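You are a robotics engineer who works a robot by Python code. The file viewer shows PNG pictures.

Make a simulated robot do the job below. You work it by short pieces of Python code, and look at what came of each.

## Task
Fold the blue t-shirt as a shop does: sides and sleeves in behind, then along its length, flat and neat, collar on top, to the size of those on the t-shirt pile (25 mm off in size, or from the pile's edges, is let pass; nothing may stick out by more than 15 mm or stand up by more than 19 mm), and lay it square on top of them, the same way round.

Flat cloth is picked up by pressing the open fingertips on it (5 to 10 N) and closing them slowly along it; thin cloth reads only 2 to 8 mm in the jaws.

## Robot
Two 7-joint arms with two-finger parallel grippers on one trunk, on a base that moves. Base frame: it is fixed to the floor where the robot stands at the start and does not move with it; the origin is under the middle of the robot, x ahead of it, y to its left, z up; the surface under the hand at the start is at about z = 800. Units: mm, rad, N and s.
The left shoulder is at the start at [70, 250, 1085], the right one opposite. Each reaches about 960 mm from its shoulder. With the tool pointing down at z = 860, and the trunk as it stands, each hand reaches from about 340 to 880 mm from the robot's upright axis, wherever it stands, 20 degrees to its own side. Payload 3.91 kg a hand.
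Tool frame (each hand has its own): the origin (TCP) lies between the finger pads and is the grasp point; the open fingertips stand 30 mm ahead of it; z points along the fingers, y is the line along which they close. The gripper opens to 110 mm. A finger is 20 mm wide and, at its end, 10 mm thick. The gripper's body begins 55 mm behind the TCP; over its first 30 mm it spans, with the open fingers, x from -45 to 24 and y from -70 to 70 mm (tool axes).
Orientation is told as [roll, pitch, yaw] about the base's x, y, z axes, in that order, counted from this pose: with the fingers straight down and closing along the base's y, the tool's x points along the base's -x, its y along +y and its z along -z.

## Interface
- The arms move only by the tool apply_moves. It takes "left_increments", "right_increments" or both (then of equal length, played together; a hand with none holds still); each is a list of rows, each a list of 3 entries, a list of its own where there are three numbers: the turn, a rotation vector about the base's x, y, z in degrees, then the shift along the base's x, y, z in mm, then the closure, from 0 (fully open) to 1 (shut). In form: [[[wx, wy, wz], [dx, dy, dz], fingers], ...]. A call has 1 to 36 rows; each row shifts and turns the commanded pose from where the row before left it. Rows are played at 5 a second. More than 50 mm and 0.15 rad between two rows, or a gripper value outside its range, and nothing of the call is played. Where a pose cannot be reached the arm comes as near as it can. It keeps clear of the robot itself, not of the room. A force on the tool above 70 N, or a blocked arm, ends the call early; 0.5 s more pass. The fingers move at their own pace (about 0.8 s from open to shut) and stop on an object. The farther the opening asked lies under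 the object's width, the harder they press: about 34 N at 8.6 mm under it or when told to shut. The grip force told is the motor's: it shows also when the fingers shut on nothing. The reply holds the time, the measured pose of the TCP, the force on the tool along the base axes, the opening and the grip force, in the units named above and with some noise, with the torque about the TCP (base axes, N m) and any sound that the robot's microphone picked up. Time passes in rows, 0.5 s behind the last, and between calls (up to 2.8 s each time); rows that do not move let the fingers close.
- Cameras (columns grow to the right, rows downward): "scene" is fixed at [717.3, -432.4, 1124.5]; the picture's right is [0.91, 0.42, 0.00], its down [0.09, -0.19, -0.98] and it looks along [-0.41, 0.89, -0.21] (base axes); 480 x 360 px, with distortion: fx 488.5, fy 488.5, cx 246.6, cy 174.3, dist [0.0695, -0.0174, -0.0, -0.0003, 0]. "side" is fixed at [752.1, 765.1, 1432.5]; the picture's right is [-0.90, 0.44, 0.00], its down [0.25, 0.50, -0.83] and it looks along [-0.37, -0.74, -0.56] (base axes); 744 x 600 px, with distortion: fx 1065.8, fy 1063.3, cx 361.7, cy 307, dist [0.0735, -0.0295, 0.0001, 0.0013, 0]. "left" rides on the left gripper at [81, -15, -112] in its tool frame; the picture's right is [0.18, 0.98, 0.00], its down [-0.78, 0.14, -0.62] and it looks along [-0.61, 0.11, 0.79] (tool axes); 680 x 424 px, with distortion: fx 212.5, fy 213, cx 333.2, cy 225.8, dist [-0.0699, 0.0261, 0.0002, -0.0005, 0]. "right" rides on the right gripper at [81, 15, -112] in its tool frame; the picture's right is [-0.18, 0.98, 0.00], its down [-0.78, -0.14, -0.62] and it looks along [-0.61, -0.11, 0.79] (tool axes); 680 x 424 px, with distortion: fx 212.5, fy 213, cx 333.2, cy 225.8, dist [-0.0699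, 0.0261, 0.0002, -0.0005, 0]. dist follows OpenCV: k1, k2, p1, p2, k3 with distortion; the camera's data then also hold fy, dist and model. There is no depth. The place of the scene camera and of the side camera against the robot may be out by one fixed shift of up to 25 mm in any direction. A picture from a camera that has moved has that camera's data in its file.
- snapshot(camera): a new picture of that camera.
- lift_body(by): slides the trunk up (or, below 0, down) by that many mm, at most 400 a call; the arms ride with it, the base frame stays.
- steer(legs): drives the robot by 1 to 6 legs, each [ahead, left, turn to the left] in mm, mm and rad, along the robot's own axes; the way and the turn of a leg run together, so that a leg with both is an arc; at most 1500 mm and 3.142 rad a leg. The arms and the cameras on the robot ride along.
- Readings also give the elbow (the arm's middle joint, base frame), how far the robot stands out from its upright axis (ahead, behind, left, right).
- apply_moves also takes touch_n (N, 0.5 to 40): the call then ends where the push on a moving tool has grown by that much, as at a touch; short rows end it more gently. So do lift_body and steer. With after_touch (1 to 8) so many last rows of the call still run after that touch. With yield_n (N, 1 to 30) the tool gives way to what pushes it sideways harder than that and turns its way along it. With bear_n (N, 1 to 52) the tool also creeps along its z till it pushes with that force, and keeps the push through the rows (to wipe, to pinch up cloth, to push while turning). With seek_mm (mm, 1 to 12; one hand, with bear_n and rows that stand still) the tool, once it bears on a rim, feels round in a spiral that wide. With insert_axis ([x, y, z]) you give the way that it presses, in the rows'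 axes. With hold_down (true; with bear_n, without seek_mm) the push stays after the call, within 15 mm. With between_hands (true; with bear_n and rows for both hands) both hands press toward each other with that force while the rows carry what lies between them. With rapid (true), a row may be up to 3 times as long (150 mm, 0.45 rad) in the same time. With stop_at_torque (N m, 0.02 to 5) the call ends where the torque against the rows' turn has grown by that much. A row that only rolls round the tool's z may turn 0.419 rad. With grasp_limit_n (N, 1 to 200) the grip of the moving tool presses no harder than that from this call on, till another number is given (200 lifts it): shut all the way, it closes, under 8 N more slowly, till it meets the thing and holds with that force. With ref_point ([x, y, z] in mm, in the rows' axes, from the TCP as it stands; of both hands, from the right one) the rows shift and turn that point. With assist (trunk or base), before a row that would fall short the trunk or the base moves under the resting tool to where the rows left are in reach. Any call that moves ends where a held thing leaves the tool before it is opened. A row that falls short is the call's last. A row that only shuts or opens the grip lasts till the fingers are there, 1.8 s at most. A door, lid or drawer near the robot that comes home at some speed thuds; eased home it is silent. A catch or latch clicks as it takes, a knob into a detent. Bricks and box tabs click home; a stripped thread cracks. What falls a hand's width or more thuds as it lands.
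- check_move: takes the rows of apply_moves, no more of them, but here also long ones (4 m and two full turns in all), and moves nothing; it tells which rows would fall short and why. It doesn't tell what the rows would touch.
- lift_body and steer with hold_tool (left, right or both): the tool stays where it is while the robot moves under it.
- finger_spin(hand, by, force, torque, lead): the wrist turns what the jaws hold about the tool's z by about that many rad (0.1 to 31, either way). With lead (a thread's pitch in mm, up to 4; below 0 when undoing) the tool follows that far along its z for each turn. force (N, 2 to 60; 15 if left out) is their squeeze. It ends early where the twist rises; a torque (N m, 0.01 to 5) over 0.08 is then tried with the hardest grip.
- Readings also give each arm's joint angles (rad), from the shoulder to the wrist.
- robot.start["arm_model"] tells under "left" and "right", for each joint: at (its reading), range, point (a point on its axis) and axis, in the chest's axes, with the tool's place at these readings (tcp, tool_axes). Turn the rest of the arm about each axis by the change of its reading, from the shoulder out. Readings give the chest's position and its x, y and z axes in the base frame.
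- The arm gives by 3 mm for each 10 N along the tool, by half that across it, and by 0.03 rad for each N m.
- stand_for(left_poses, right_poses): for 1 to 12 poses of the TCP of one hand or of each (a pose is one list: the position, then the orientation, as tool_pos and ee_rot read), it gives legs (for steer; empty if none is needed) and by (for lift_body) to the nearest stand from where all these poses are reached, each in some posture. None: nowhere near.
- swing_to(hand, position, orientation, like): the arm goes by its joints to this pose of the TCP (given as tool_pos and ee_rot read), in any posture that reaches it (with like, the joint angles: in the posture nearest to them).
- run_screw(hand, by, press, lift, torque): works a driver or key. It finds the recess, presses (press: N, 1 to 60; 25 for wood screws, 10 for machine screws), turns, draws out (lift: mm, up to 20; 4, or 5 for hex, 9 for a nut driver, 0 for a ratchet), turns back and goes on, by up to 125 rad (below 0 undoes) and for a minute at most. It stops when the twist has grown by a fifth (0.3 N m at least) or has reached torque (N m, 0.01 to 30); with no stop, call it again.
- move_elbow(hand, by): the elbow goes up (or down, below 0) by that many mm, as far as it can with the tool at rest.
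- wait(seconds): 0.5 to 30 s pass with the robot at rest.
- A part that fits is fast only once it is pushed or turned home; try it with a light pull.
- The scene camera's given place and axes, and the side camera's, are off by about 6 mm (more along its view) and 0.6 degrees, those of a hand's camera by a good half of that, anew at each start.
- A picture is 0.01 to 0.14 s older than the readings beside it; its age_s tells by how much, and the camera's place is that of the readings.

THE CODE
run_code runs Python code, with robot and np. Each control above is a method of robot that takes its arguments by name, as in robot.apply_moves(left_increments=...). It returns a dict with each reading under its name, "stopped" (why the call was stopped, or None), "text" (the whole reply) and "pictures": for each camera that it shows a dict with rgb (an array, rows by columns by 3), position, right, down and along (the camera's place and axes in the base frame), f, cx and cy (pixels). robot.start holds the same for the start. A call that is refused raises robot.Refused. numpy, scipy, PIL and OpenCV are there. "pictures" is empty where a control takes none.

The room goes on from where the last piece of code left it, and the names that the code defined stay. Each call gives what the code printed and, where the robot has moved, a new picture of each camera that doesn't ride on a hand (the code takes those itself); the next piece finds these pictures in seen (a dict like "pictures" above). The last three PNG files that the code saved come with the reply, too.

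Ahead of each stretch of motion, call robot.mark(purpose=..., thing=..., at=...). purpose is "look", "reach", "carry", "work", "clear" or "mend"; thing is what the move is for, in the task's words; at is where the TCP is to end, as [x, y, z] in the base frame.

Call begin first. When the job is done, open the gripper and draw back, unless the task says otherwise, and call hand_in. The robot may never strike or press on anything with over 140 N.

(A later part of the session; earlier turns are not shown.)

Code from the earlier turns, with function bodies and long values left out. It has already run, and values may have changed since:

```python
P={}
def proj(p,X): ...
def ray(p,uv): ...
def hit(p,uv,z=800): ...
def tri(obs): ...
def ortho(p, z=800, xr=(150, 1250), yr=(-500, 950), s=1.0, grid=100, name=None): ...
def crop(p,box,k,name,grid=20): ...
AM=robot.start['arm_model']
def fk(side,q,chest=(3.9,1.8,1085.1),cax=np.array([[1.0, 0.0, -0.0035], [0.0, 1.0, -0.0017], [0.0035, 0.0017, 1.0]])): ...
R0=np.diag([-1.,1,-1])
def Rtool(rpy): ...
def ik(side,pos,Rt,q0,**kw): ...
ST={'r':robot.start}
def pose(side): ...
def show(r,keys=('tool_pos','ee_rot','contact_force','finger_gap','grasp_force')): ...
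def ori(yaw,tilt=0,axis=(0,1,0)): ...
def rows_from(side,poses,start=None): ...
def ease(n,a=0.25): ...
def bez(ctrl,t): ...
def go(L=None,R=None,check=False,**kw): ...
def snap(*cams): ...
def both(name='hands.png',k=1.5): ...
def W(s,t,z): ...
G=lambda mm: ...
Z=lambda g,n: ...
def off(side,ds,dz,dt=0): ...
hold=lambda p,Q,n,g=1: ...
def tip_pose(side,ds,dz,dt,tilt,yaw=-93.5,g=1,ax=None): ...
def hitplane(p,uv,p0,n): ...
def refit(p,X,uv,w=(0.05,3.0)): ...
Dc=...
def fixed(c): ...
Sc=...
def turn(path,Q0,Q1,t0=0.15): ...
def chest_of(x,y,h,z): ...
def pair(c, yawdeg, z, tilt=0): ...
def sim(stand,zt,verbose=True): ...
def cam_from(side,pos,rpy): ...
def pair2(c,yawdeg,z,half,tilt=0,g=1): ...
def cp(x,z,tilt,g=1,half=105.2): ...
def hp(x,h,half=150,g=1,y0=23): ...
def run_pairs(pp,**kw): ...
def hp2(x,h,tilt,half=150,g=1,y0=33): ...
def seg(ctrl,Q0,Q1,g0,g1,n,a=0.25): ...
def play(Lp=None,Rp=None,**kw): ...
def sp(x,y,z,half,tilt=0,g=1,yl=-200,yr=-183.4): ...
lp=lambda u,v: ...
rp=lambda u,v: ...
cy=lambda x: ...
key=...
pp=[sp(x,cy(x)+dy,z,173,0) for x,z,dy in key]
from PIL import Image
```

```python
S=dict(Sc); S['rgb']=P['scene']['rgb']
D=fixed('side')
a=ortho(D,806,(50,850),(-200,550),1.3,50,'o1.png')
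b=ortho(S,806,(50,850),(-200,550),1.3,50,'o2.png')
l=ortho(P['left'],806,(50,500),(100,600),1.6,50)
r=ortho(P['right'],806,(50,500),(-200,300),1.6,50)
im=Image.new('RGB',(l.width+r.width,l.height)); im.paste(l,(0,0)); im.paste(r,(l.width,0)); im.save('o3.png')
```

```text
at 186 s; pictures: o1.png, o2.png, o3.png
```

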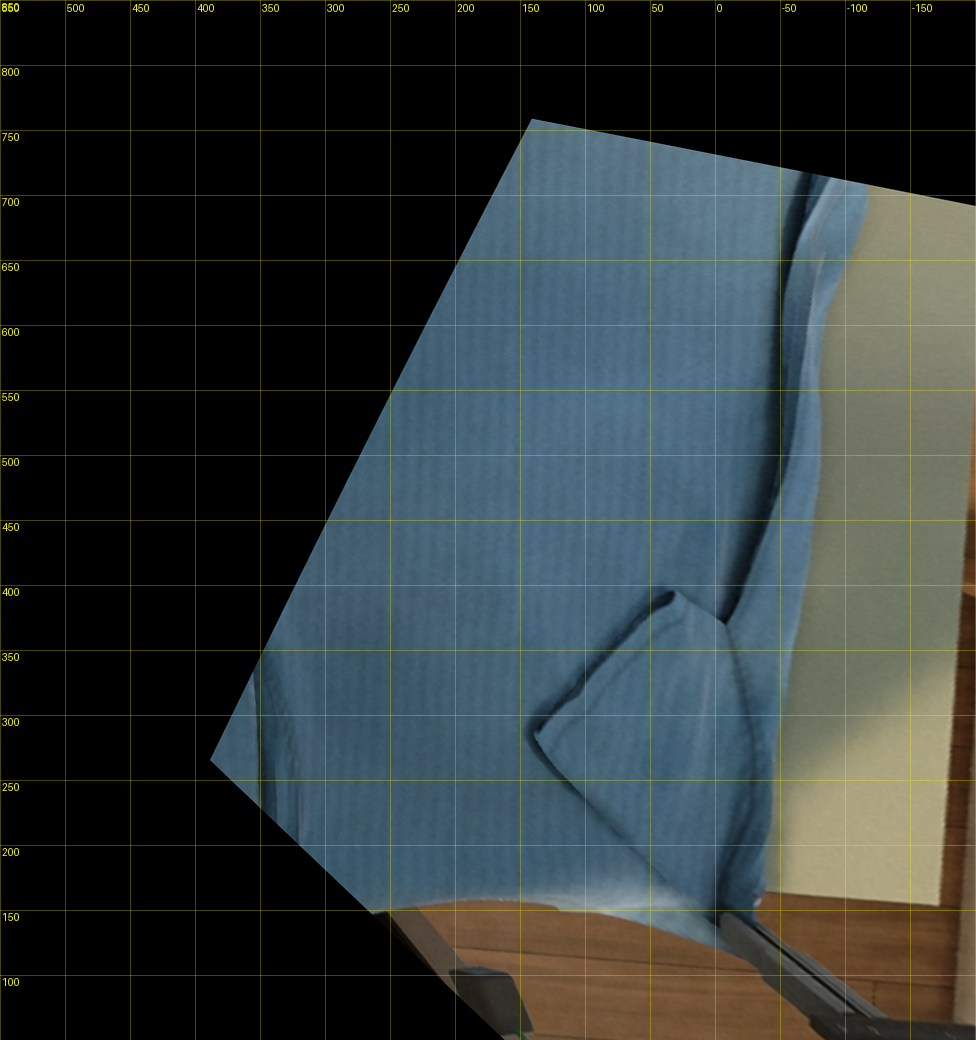

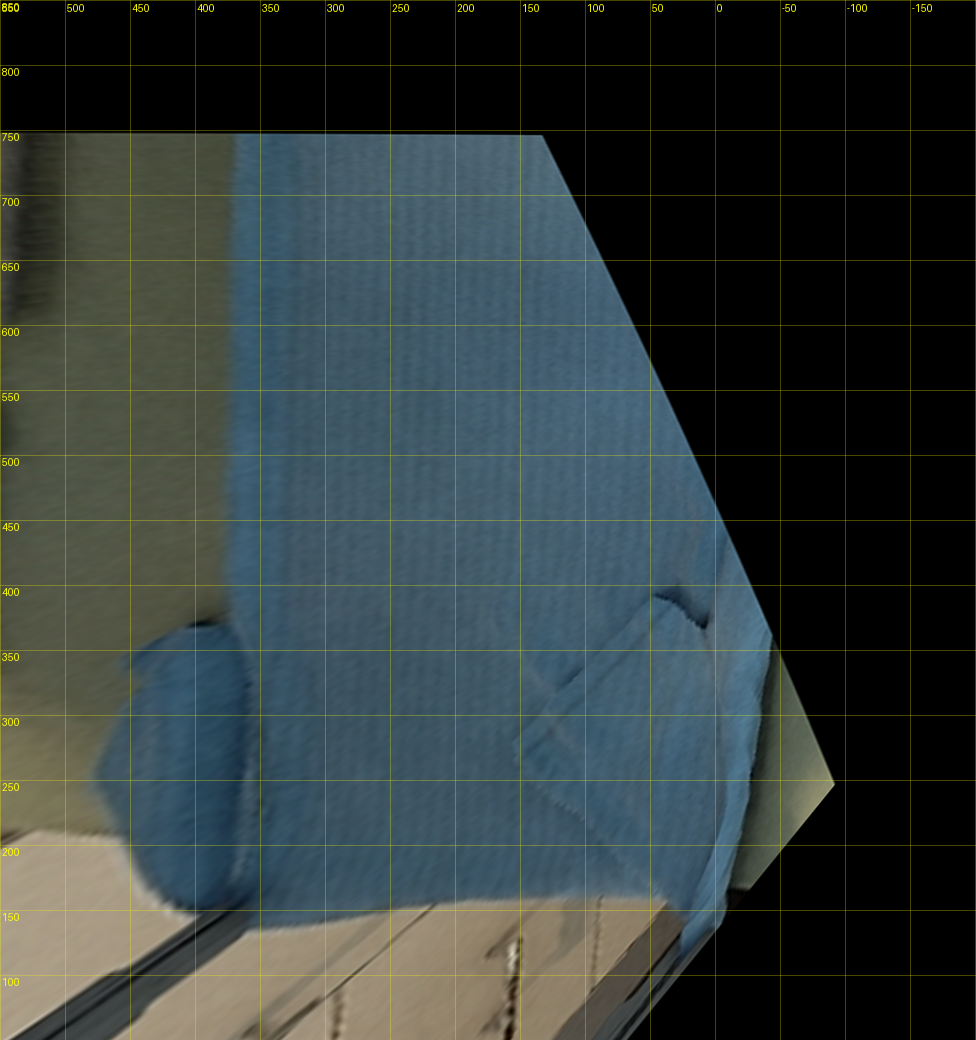

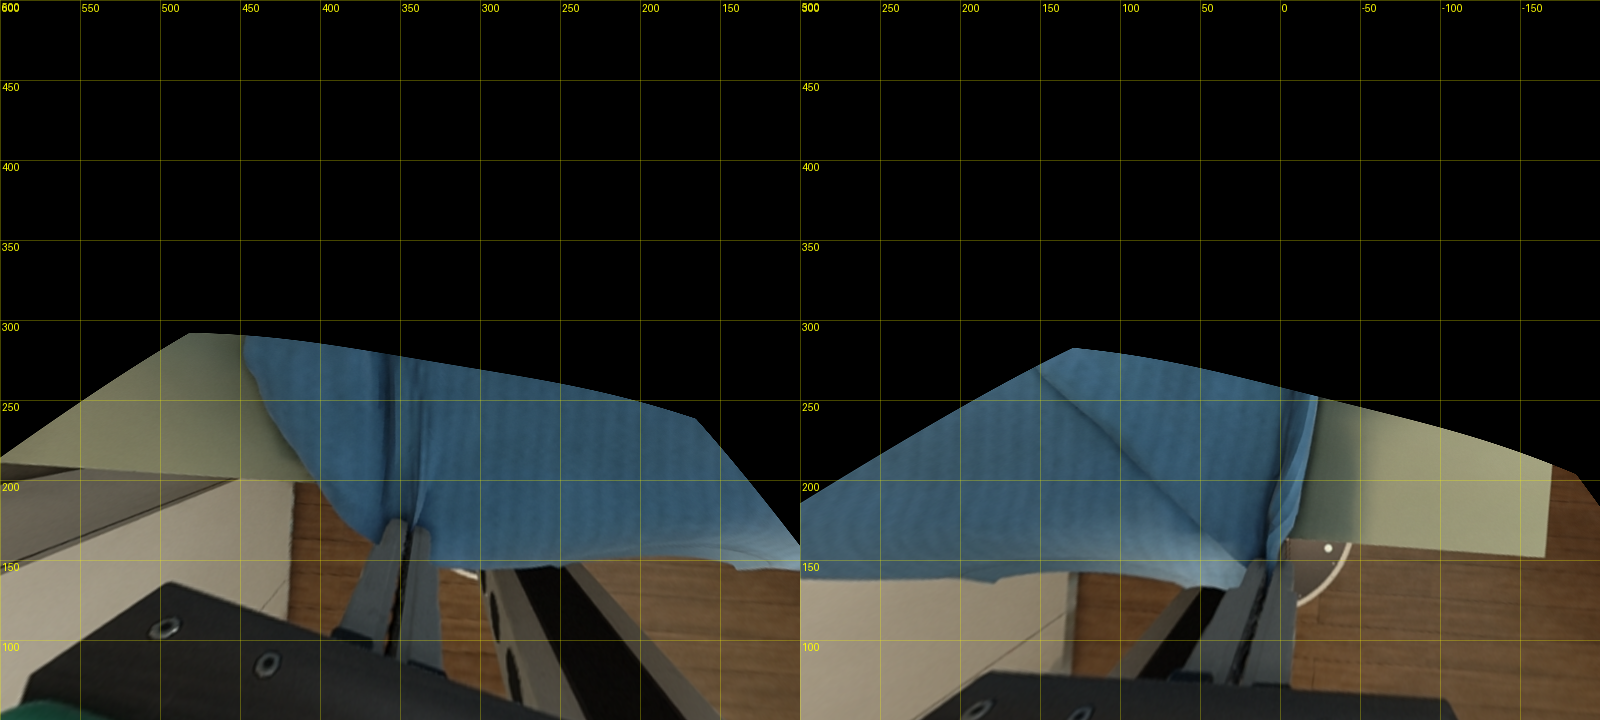

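```python
acc=[]
for i in range(8):
    snap('scene'); acc.append(P['scene']['rgb'].astype(float))
S=dict(Sc); S['rgb']=np.clip(np.mean(acc,0)*1.6,0,255).astype(np.uint8)
crop(S,(140,200,300,270),9,'c1.png',20)
q=dict(P['left']); q['rgb']=np.clip(q['rgb']*1.6,0,255).astype(np.uint8)
crop(q,(0,0,420,230),3,'c2.png',0)
am=robot.start['arm_model']
for s in('left','right'):
    print(s,am[s])
```

```text
left {'at': [2.46929, 1.31755, -2.19528, 1.77779, 1.81881, -1.7654, 0.4201], 'range': [[-1.15192, 2.96706], [-0.40143, 2.56563], [-2.56563, 2.56563], [0.03491, 2.51327], [-2.86234, 2.86234], [-2.00713, 2.00713], [-3.00197, 3.00197]], 'point': [[66.2, 172.6, 0.9], [66.2, 248.2, 1.0], [84.8, 364.3, 24.8], [147.2, 631.2, 85.3], [260.0, 602.2, 114.8], [484.8, 502.0, 166.9], [485.6, 501.9, 111.9]], 'axis': [[0.0, -1.0, -0.0017], [-0.7846, -0.001, 0.62], [-0.1554, -0.9678, -0.1982], [0.2855, 0.1481, -0.9469], [-0.8936, 0.3983, -0.2072], [-0.4059, -0.9139, -0.006], [-0.0154, 0.0003, 0.9999]], 'slides': [False, False, False, False, False, False, False], 'tcp': [487.7, 501.9, -23.1], 'tool_axes': [[-0.9999, -0.0021, -0.0154], [-0.0021, 1.0, -0.0003], [0.0154, -0.0003, -0.9999]]}
right {'at': [2.06123, 0.29897, -1.6338, 1.4666, -1.11561, 1.70047, -1.96088], 'range': [[-1.15192, 2.96706], [-0.40143, 2.56563], [-2.56563, 2.56563], [0.03491, 2.51327], [-2.86234, 2.86234], [-2.00713, 2.00713], [-3.00197, 3.00197]], 'point': [[66.2, -176.2, 0.3], [66.2, -251.8, 0.1], [167.2, -287.2, 54.4], [408.5, -350.8, 182.9], [469.0, -250.0, 207.3], [563.3, -19.1, 240.5], [563.6, -19.1, 185.5]], 'axis': [[0.0, -1.0, -0.0017], [0.474, 0.0015, -0.8805], [0.8415, -0.2952, 0.4525], [-0.4568, 0.0587, 0.8877], [0.3745, 0.9178, 0.132], [-0.9255, 0.3786, -0.006], [0.0066, 0.0003, -1.0]], 'slides': [False, False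, False, False, False, False, False], 'tcp': [564.5, -19.1, 50.5], 'tool_axes': [[-1.0, -0.0018, -0.0066], [-0.0018, 1.0, 0.0003], [0.0066, 0.0003, -1.0]]}
at 186 s; pictures: c1.png, c2.png
```

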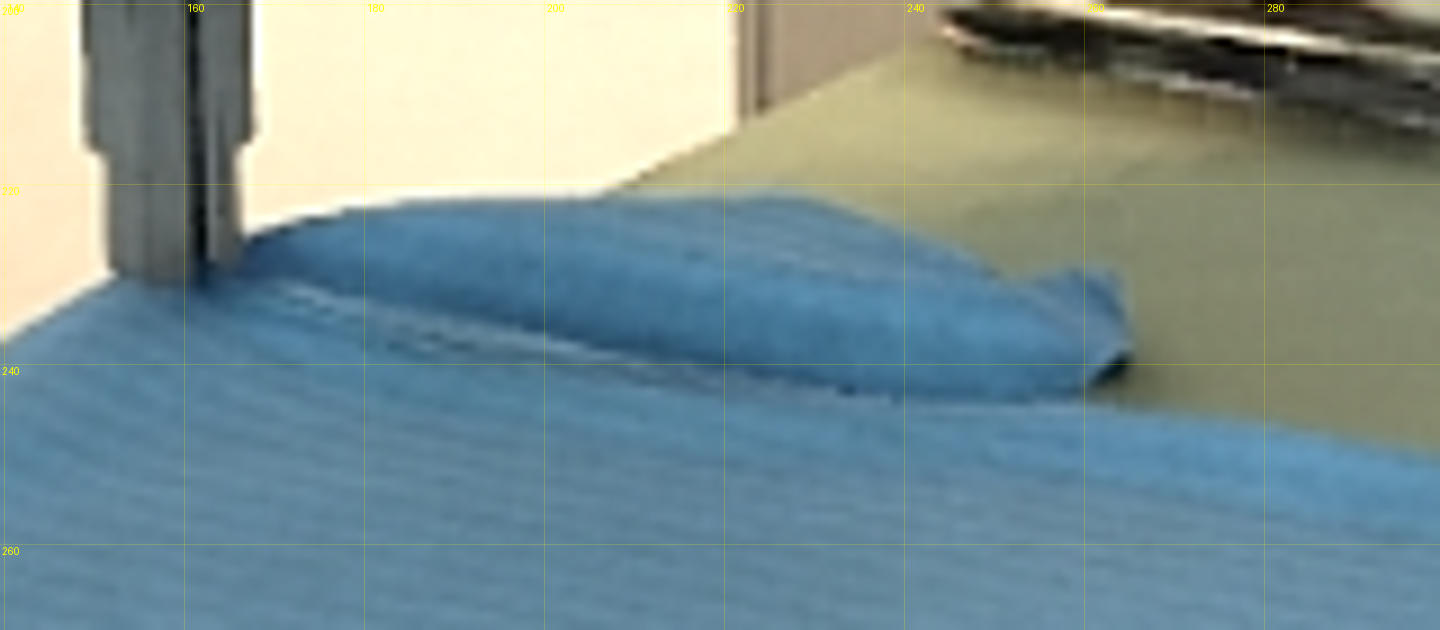

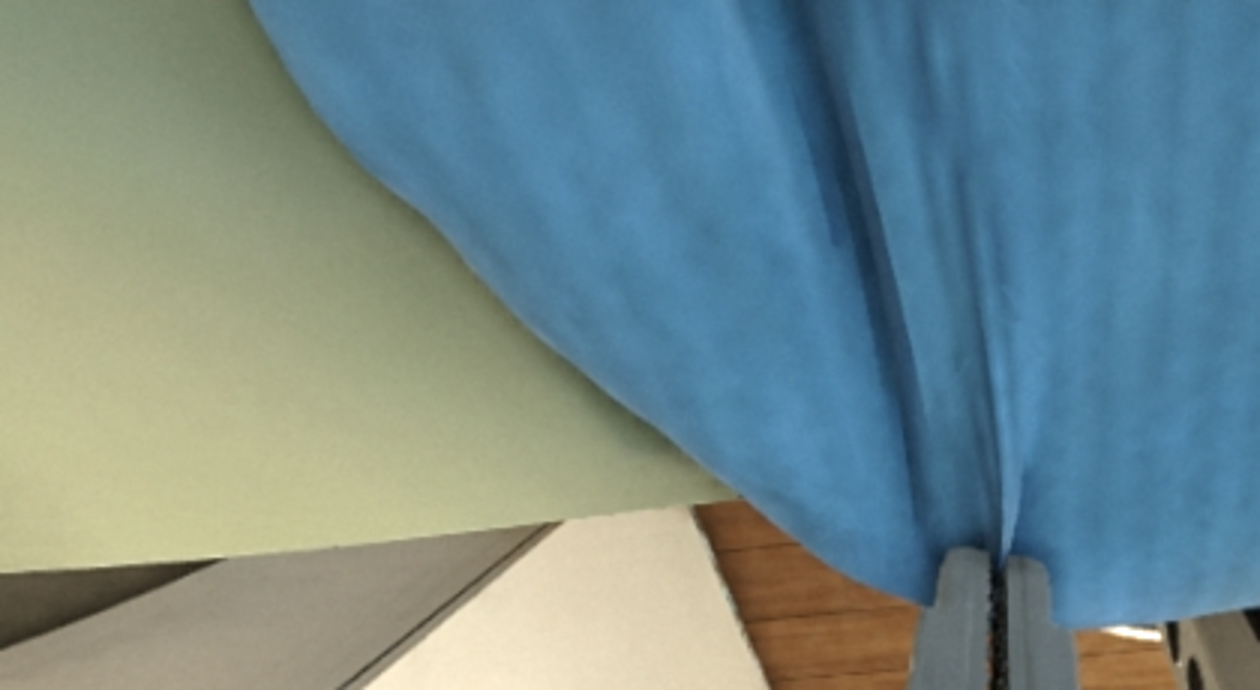

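```python
r=ST['r']; qL=np.array(r['left_joint angles']); qR=np.array(r['right_joint angles'])
def RT(Q): return Q.as_matrix()@R0
def track(side,poses,q0,st):
    q=q0.copy(); worst=0; out=[]
    for p,Q in poses:
        q,e=ik(side,np.array(p,float),RT(Q),q,**chest_of(*st)); worst=max(worst,e); out.append(q)
    rg=np.array(AM[side]['range']); m=min(np.min(np.minimum(q-rg[:,0],rg[:,1]-q)) for q in out)
    return round(worst,1),round(m,2),out
Lp=[((166,344,844),ori(-200)),((178,290,915),ori(-192)),((165,213,850),ori(-184))]
Rp=[((300,50,950),ori(-150)),((400,100,950),ori(-90)),((600,250,930),ori(-30)),((780,345,834),ori(-3)),((780,250,940),ori(-3)),((780,140,845),ori(-3))]
for st in [(0,140,0,1250),(0,300,0,1200),(0,140,20,1250),(0,140,30,1250),(0,140,40,1250),(0,60,35,1250),(0,200,25,1250),(0,200,25,1300),(-30,200,35,1250),(0,140,40,1300),(30,140,30,1300),(0,140,50,1300)]:
    a=track('left',Lp,qL,st); b=track('right',Rp,qR,st)
    print(st,a[:2],a[2][-1].round(2),b[:2],b[2][3].round(2))
Image.fromarray(np.vstack([np.clip(P['left']['rgb']*1.5,0,255).astype(np.uint8),np.clip(P['right']['rgb']*1.5,0,255).astype(np.uint8)])).resize((1360,1696)).save('c1.png')
```

```text
(0, 140, 0, 1250) (np.float64(64.0), np.float64(0.0)) [ 1.08  0.31 -2.14  2.48  0.73 -1.55 -0.89] (np.float64(91.3), np.float64(0.0)) [ 1.25 -0.4  -1.57  0.28 -1.79  1.17 -2.38]
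(0, 300, 0, 1200) (np.float64(0.0), np.float64(0.0)) [ 0.82 -0.05 -1.74  2.21  0.89 -1.91 -1.01] (np.float64(33.8), np.float64(0.0)) [ 1.31 -0.34 -1.32  0.1  -1.93  1.34 -2.64]
(0, 140, 20, 1250) (np.float64(8.6), np.float64(0.0)) [ 0.98  0.21 -1.97  2.35  0.81 -1.65 -1.33] (np.float64(62.7), np.float64(0.0)) [ 1.25 -0.18 -1.25  0.11 -1.98  1.28 -2.45]
(0, 140, 30, 1250) (np.float64(0.0), np.float64(0.06)) [ 0.96  0.13 -1.93  2.28  0.84 -1.67 -1.51] (np.float64(82.6), np.float64(0.0)) [ 1.12  0.22 -1.11  0.63 -2.11  1.42 -2.21]
(0, 140, 40, 1250) (np.float64(0.0), np.float64(0.15)) [ 0.98  0.03 -1.94  2.22  0.88 -1.65 -1.64] (np.float64(113.8), np.float64(0.0)) [ 0.92  0.48 -0.8   0.95 -2.27  1.55 -2.14]
(0, 60, 35, 1250) (np.float64(0.0), np.float64(0.07)) [ 1.06  0.31 -1.95  2.34  0.86 -1.56 -1.7 ] (np.float64(54.6), np.float64(0.0)) [ 1.22  0.09 -1.21  0.3  -1.98  1.33 -2.28]
(0, 200, 25, 1250) (np.float64(0.0), np.float64(0.09)) [ 0.87  0.02 -1.9   2.21  0.82 -1.75 -1.4 ] (np.float64(88.3), np.float64(0.0)) [ 1.07  0.21 -0.98  0.71 -2.23  1.48 -2.27]
(0, 200, 25, 1300) (np.float64(0.0), np.float64(0.17)) [ 0.79  0.07 -1.94  2.12  0.7  -1.68 -1.49] (np.float64(59.8), np.float64(0.0)) [ 1.06  0.15 -1.03  0.54 -2.2   1.35 -2.33]
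(-30, 200, 35, 1250) (np.float64(0.0), np.float64(0.24)) [ 0.92 -0.08 -1.89  2.1   0.9  -1.69 -1.58] (np.float64(95.2), np.float64(0.0)) [ 1.01  0.47 -0.94  0.84 -2.16  1.48 -2.24]
(0, 140, 40, 1300) (np.float64(0.0), np.float64(0.22)) [ 0.9   0.07 -1.99  2.13  0.77 -1.59 -1.71] (np.float64(81.4), np.float64(0.0)) [ 0.86  0.4  -0.68  0.83 -2.4   1.49 -2.22]
(30, 140, 30, 1300) (np.float64(0.0), np.float64(0.08)) [ 0.82  0.19 -2.    2.24  0.66 -1.65 -1.55] (np.float64(68.3), np.float64(0.0)) [ 1.01  0.21 -1.03  0.69 -2.22  1.39 -2.18]
(0, 140, 50, 1300) (np.float64(0.0), np.float64(0.31)) [ 0.9  -0.02 -2.    2.07  0.8  -1.59 -1.85] (np.float64(100.3), np.float64(0.0)) [ 0.64  0.58 -0.42  1.06 -2.44  1.57 -2.19]
at 186 s; pictures: c1.png
```

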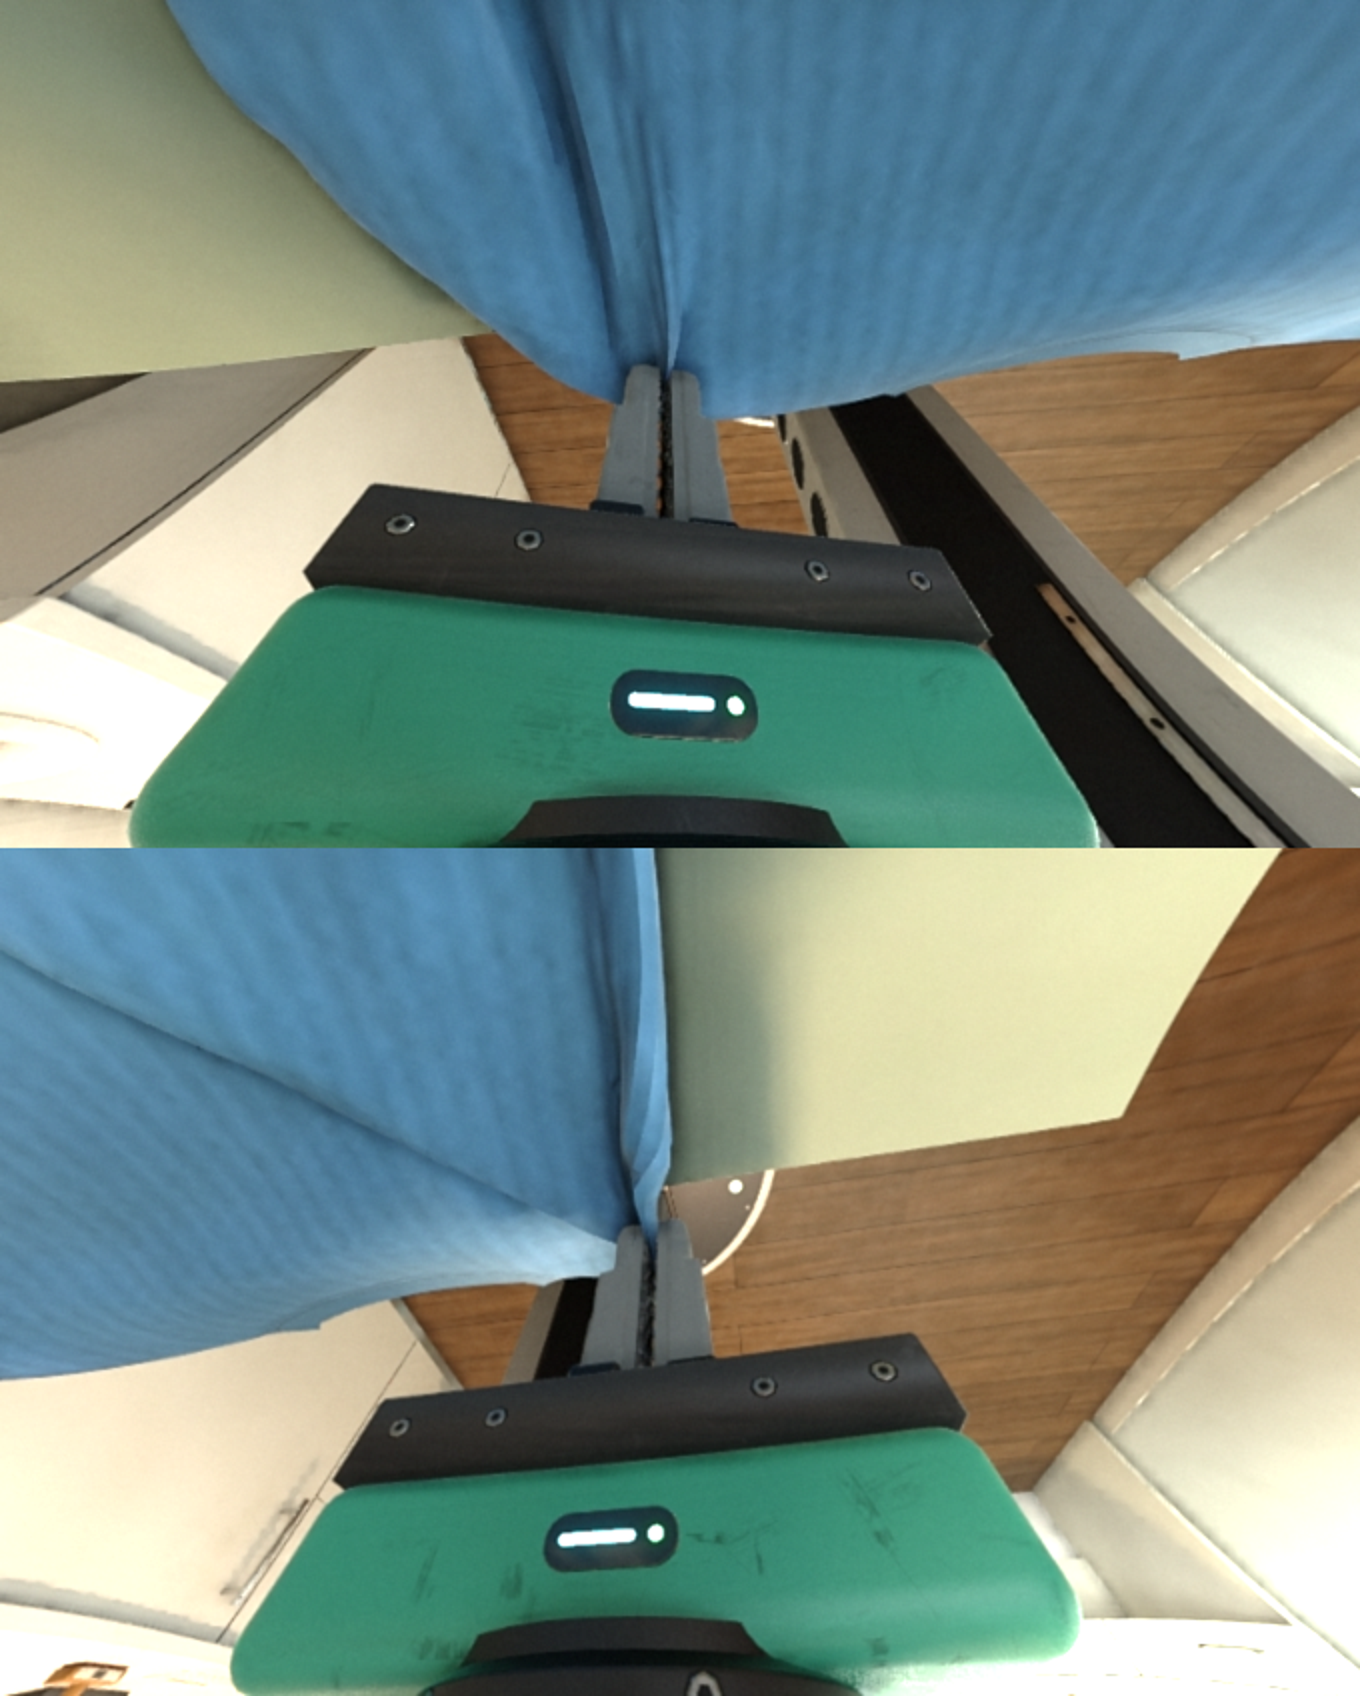

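```python
Rp=[((780,345,834),ori(-3)),((780,250,940),ori(-3)),((780,140,845),ori(-3))]
q0=np.array([1.1,0.2,-1.1,0.6,-2.1,1.4,-2.2])
for st in [(0,300,0,1200),(0,300,10,1280),(0,240,15,1280),(0,140,20,1250),(0,140,30,1250),(0,140,30,1300),(0,140,40,1300),(0,60,35,1250),(0,200,25,1300),(30,140,30,1300),(30,200,20,1300),(30,140,25,1300)]:
    a=track('left',Lp,qL,st); b=track('right',Rp,q0,st)
    pts=fk('left',a[2][-1],**chest_of(*st))[2]
    print(st,a[:2],'elbL',pts[3].round(0),b[:2],b[2][0].round(2))
print('right side poses')
for st in [(0,140,0,1300),(0,140,20,1300),(0,140,30,1300),(30,140,30,1300)]:
    a=track('right',[((200,30,900),ori(-150)),((285,125,838),ori(-93)),((285,205,850),ori(-93))],qR,st)
    b=track('right',[((770,-100,840),ori(-3)),((770,-20,900),ori(-3)),((770,80,845),ori(-3))],q0,st)
    c=track('left',Lp[:1],qL,st)
    print(st,a[:2],a[2][1].round(2),b[:2],b[2][0].round(2),c[:2])
```

```text
(0, 300, 0, 1200) (np.float64(0.0), np.float64(0.0)) elbL [361. 507. 929.] (np.float64(30.6), np.float64(0.0)) [ 1.3  -0.34 -1.18  0.1  -2.08  1.34 -2.64]
(0, 300, 10, 1280) (np.float64(0.0), np.float64(0.12)) elbL [277. 559. 969.] (np.float64(0.0), np.float64(0.25)) [ 1.16 -0.09 -1.15  0.29 -2.12  1.31 -2.56]
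(0, 240, 15, 1280) (np.float64(0.0), np.float64(0.13)) elbL [262. 566. 983.] (np.float64(0.0), np.float64(0.16)) [ 1.18 -0.11 -1.13  0.2  -2.12  1.28 -2.53]
(0, 140, 20, 1250) (np.float64(8.6), np.float64(0.0)) elbL [ 263.  570. 1026.] (np.float64(62.7), np.float64(0.0)) [ 1.25 -0.18 -1.15  0.1  -2.08  1.28 -2.45]
(0, 140, 30, 1250) (np.float64(0.0), np.float64(0.06)) elbL [ 199.  581. 1017.] (np.float64(0.0), np.float64(0.36)) [ 1.12  0.22 -1.11  0.63 -2.11  1.42 -2.21]
(0, 140, 30, 1300) (np.float64(0.0), np.float64(0.14)) elbL [ 172.  584. 1041.] (np.float64(0.0), np.float64(0.39)) [ 1.1   0.13 -1.11  0.43 -2.11  1.31 -2.31]
(0, 140, 40, 1300) (np.float64(0.0), np.float64(0.22)) elbL [ 124.  581. 1046.] (np.float64(0.0), np.float64(0.45)) [ 0.98  0.48 -1.06  0.83 -2.09  1.37 -2.13]
(0, 60, 35, 1250) (np.float64(0.0), np.float64(0.07)) elbL [ 129.  581. 1058.] (np.float64(0.0), np.float64(0.26)) [ 1.2   0.08 -1.09  0.3  -2.1   1.35 -2.29]
(0, 200, 25, 1300) (np.float64(0.0), np.float64(0.17)) elbL [ 208.  580. 1014.] (np.float64(0.0), np.float64(0.44)) [ 1.08  0.16 -1.13  0.54 -2.12  1.33 -2.32]
(30, 140, 30, 1300) (np.float64(0.0), np.float64(0.08)) elbL [ 186.  583. 1027.] (np.float64(0.0), np.float64(0.42)) [ 1.04  0.23 -1.13  0.69 -2.13  1.37 -2.16]
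(30, 200, 20, 1300) (np.float64(0.0), np.float64(0.08)) elbL [239. 573. 993.] (np.float64(0.0), np.float64(0.42)) [ 1.07  0.08 -1.16  0.58 -2.14  1.35 -2.28]
(30, 140, 25, 1300) (np.float64(0.0), np.float64(0.04)) elbL [ 208.  581. 1022.] (np.float64(0.0), np.float64(0.42)) [ 1.1   0.04 -1.14  0.46 -2.14  1.32 -2.26]
right side poses
(0, 140, 0, 1300) (np.float64(0.0), np.float64(0.02)) [ 1.37  0.13 -2.27  2.1  -2.16  1.09  0.67] (np.float64(1.4), np.float64(0.07)) [ 1.09  0.23 -1.15  0.57 -2.07  1.34 -2.8 ] (np.float64(0.0), np.float64(0.03))
(0, 140, 20, 1300) (np.float64(36.8), np.float64(0.0)) [ 0.37  0.64 -1.32  2.27 -2.62  1.71  0.25] (np.float64(0.0), np.float64(0.45)) [ 0.85  0.85 -1.05  1.11 -1.96  1.33 -2.55] (np.float64(0.0), np.float64(0.15))
(0, 140, 30, 1300) (np.float64(53.1), np.float64(0.0)) [ 0.64  0.8  -1.66  2.35 -2.57  1.52  0.62] (np.float64(0.0), np.float64(0.53)) [ 0.71  1.12 -1.05  1.26 -1.82  1.21 -2.48] (np.float64(0.0), np.float64(0.22))
(30, 140, 30, 1300) (np.float64(52.9), np.float64(0.0)) [ 1.07  0.6  -2.19  2.37 -2.54  1.34  1.04] (np.float64(0.0), np.float64(0.61)) [ 0.7   1.19 -1.1   1.39 -1.81  1.17 -2.4 ] (np.float64(0.0), np.float64(0.17))
at 186 s; pictures: none, as the robot has not moved
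```

```python
def avg(c,n=6,gain=1.5):
    acc=[]
    for i in range(n):
        snap(c); acc.append(P[c]['rgb'].astype(float))
    q=dict(Dc if c=='side' else Sc if c=='scene' else P[c]); q['rgb']=np.clip(np.mean(acc,0)*gain,0,255).astype(np.uint8); return q
L_=avg('left'); R_=avg('right'); D=avg('side'); S=avg('scene')
a=crop(L_,(400,150,680,230),5,'c1.png',20); b=crop(R_,(60,180,340,260),5,'c1.png',20); c=crop(D,(520,270,700,420),4,'c1.png',20); d=crop(D,(470,370,570,430),6,'c1.png',10)
im=Image.new('RGB',(1400,1400)); im.paste(a,(0,0)); im.paste(b,(0,400)); im.paste(c,(0,800)); im.paste(d,(740,800)); im.save('c1.png')
crop(S,(90,260,200,350),10,'c2.png',10)
```

```text
at 186 s; pictures: c1.png, c2.png
```

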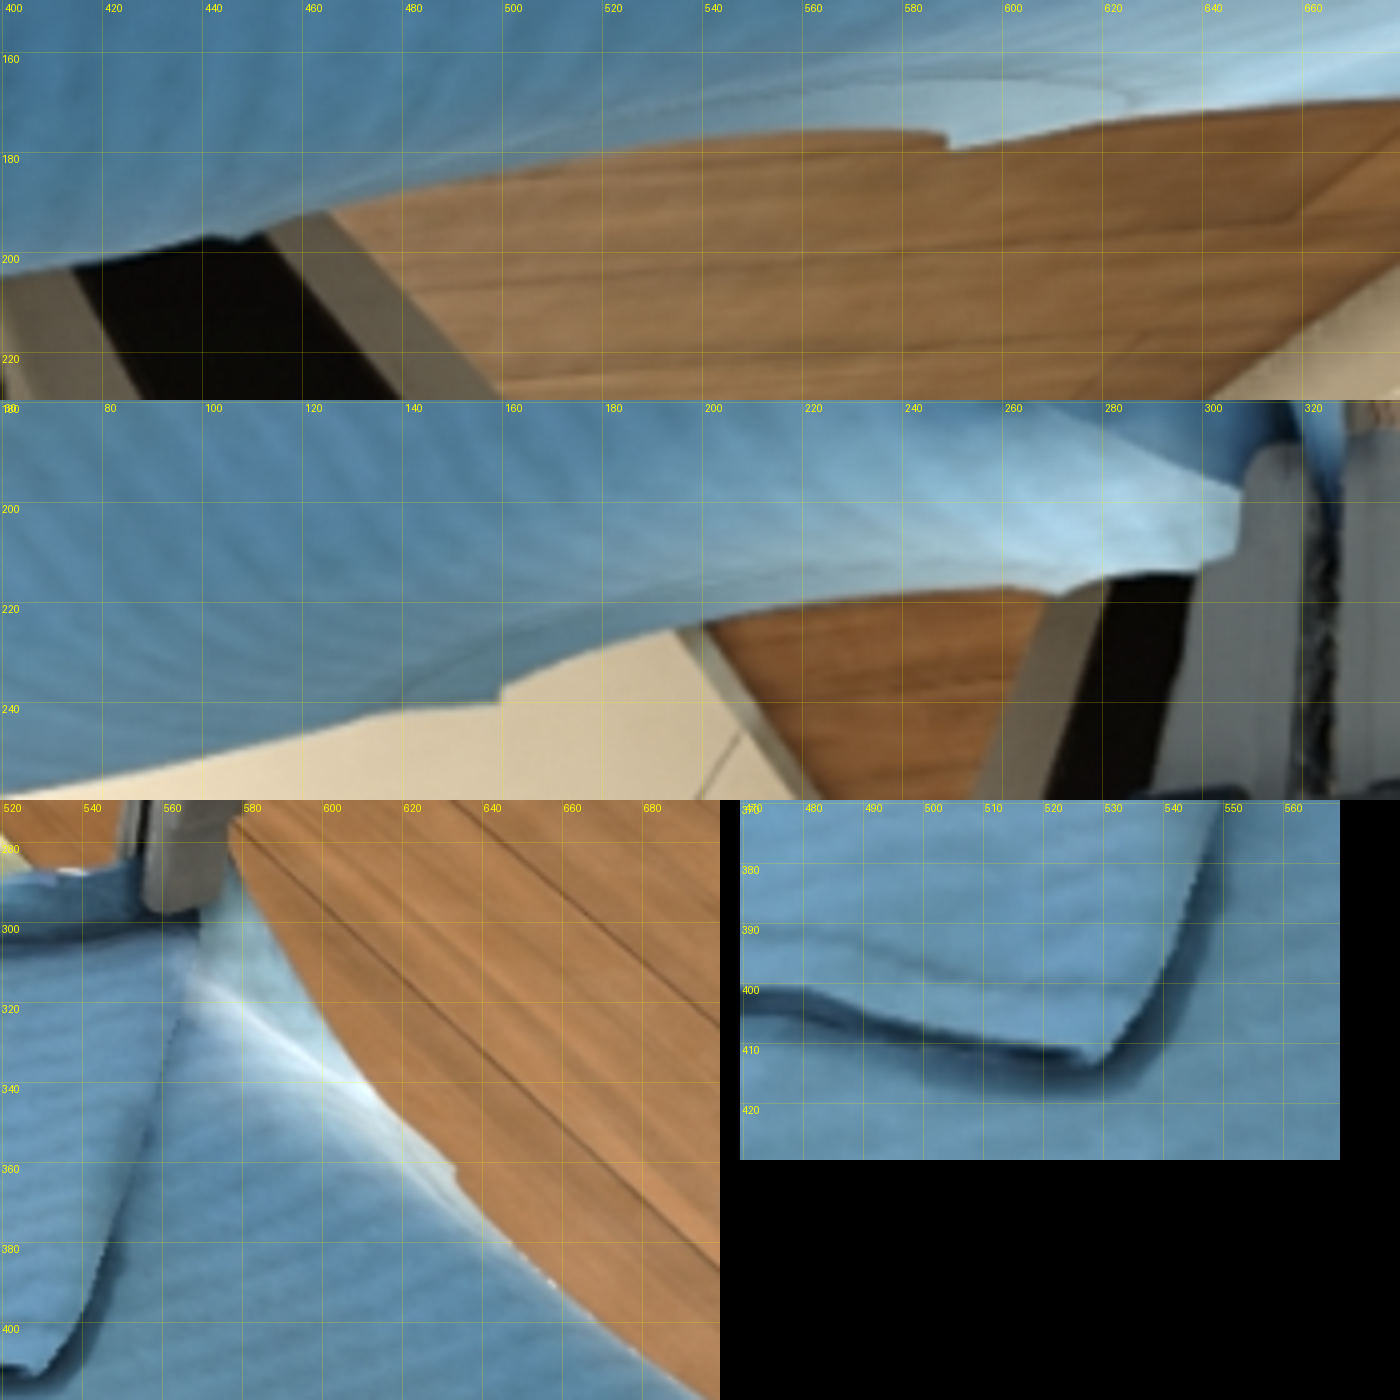

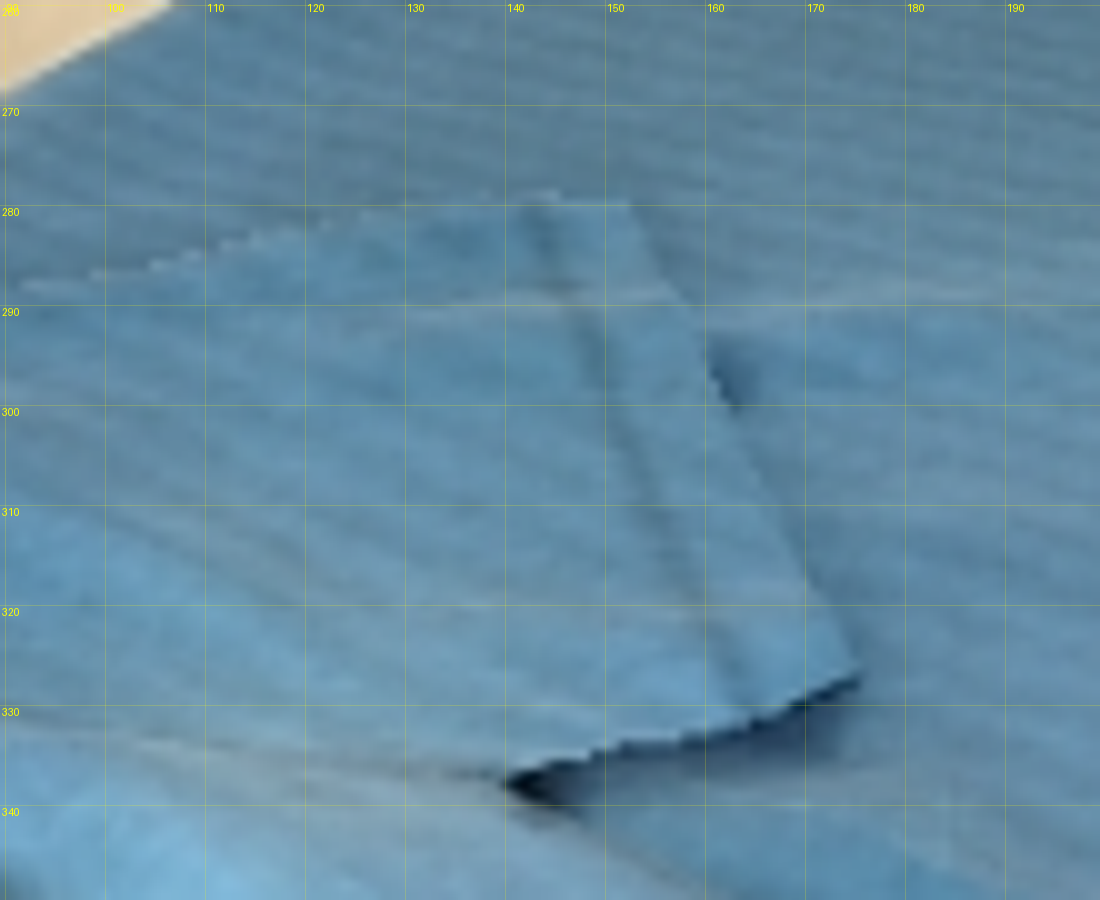

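```python
np.set_printoptions(precision=1,suppress=True)
print('R collar tip',tri([(L_,(589,179.5)),(R_,(271,218.5)),(D,(633,361))]))
print('R collar tip',tri([(L_,(589,179.5)),(R_,(271,218.5))]))
print('L collar tip',tri([(L_,(448,198)),(R_,(159.5,240))]))
print('cuff tip',tri([(D,(529,412.5)),(S,(152.5,279.7))]))
print('cuff low',tri([(D,(369,381)),(S,(175.5,327))]))
print('armpit',tri([(D,(373,353)),(S,(140,337.5))]))
```

```text
R collar tip (array([109.7,  80.3, 763.6]), [np.float64(4.440974280407836), np.float64(2.8379553843195318), np.float64(2.6982678005309317)])
R collar tip (array([109. ,  81.6, 761.6]), [np.float64(3.2745249543408566), np.float64(3.274524954340844)])
L collar tip (array([114.6, 229. , 766.5]), [np.float64(2.2728749360966574), np.float64(2.272874936096613)])
cuff tip (array([288.8, 144.5, 812.2]), [np.float64(0.39524352195348295), np.float64(0.39524352195345763)])
cuff low (array([398.3,  38.8, 812. ]), [np.float64(0.3518015859213166), np.float64(0.35180158592125)])
armpit (array([373.3,   0.1, 811.9]), [np.float64(0.5591273897978681), np.float64(0.5591273897979304)])
at 186 s; pictures: none, as the robot has not moved
```

```python
pR,QR=pose('right')
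Qg=ori(-90)
p1=pR+np.array([2,32,3])
A=seg([pR,pR+[1,16,8],p1],QR,QR,1,1,4)
A+=[(p1,QR,G(14)),(p1,QR,G(26)),(p1+[0,0,4],QR,G(30))]
hov=np.array([289,122,880.])
B=seg([p1+[0,0,4],p1+[0,0,75],[230,90,925],hov],QR,Qg,G(30),G(66),15)
B=turn(B,QR,Qg,0.14)
robot.mark(purpose='work',thing='blue t-shirt, right shoulder crease',at=p1.tolist())
print(robot.check_move(right_increments=rows_from('right',A+B))['text'])
print(max(np.linalg.norm(x[0]) for x in rows_from('right',A+B)))
```

```text
every row is in reach
8.479007548056552
at 186 s; pictures: scene, side
```

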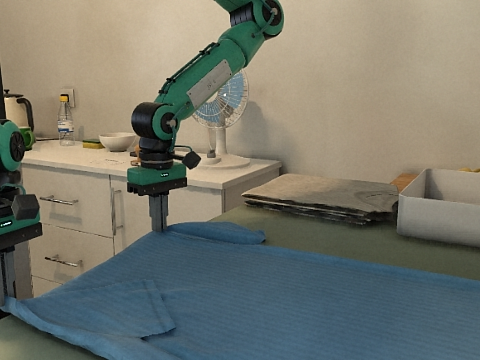

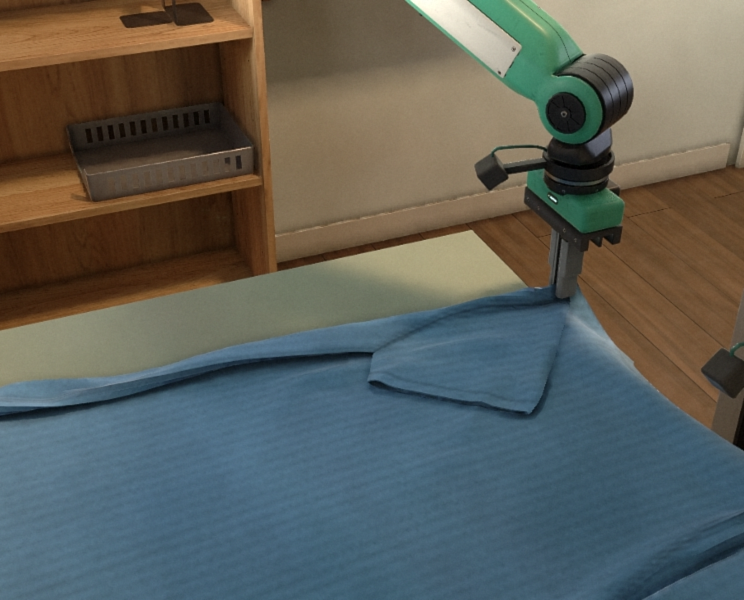

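```python
r=play(None,A)
robot.mark(purpose='reach',thing='blue t-shirt, right sleeve tip',at=[289,122,838])
r=play(None,B)
D=avg('side',3); S=avg('scene',3); R_=avg('right',3)
crop(D,(300,200,744,520),3,'c1.png',20)
ortho(R_,812,(130,450),(-60,260),3,20,'c2.png')
crop(S,(0,230,240,360),5,'c3.png',20)
```

```text
stopped None t 197.1
left tool_pos=[166.4, 343.9, 844.4] ee_rot=[0.003, -0.007, 2.796] contact_force=[0.4, -0.4, 0.1] finger_gap=2.7 grasp_force=32.1
right tool_pos=[147.3, 31.4, 850.6] ee_rot=[0.002, -0.002, 3.077] contact_force=[0.4, 0.6, 0.2] finger_gap=30.4 grasp_force=0.1
stopped None t 201.3
left tool_pos=[166.4, 344.3, 844.3] ee_rot=[0.003, -0.007, 2.796] contact_force=[0.3, -0.1, 0.0] finger_gap=2.7 grasp_force=32.0
right tool_pos=[289.3, 121.7, 881.0] ee_rot=[-0.004, -0.005, -1.567] contact_force=[0.5, 0.8, 0.4] finger_gap=65.4 grasp_force=0.0
at 201 s; pictures: scene, side, c1.png, c2.png, c3.png
```

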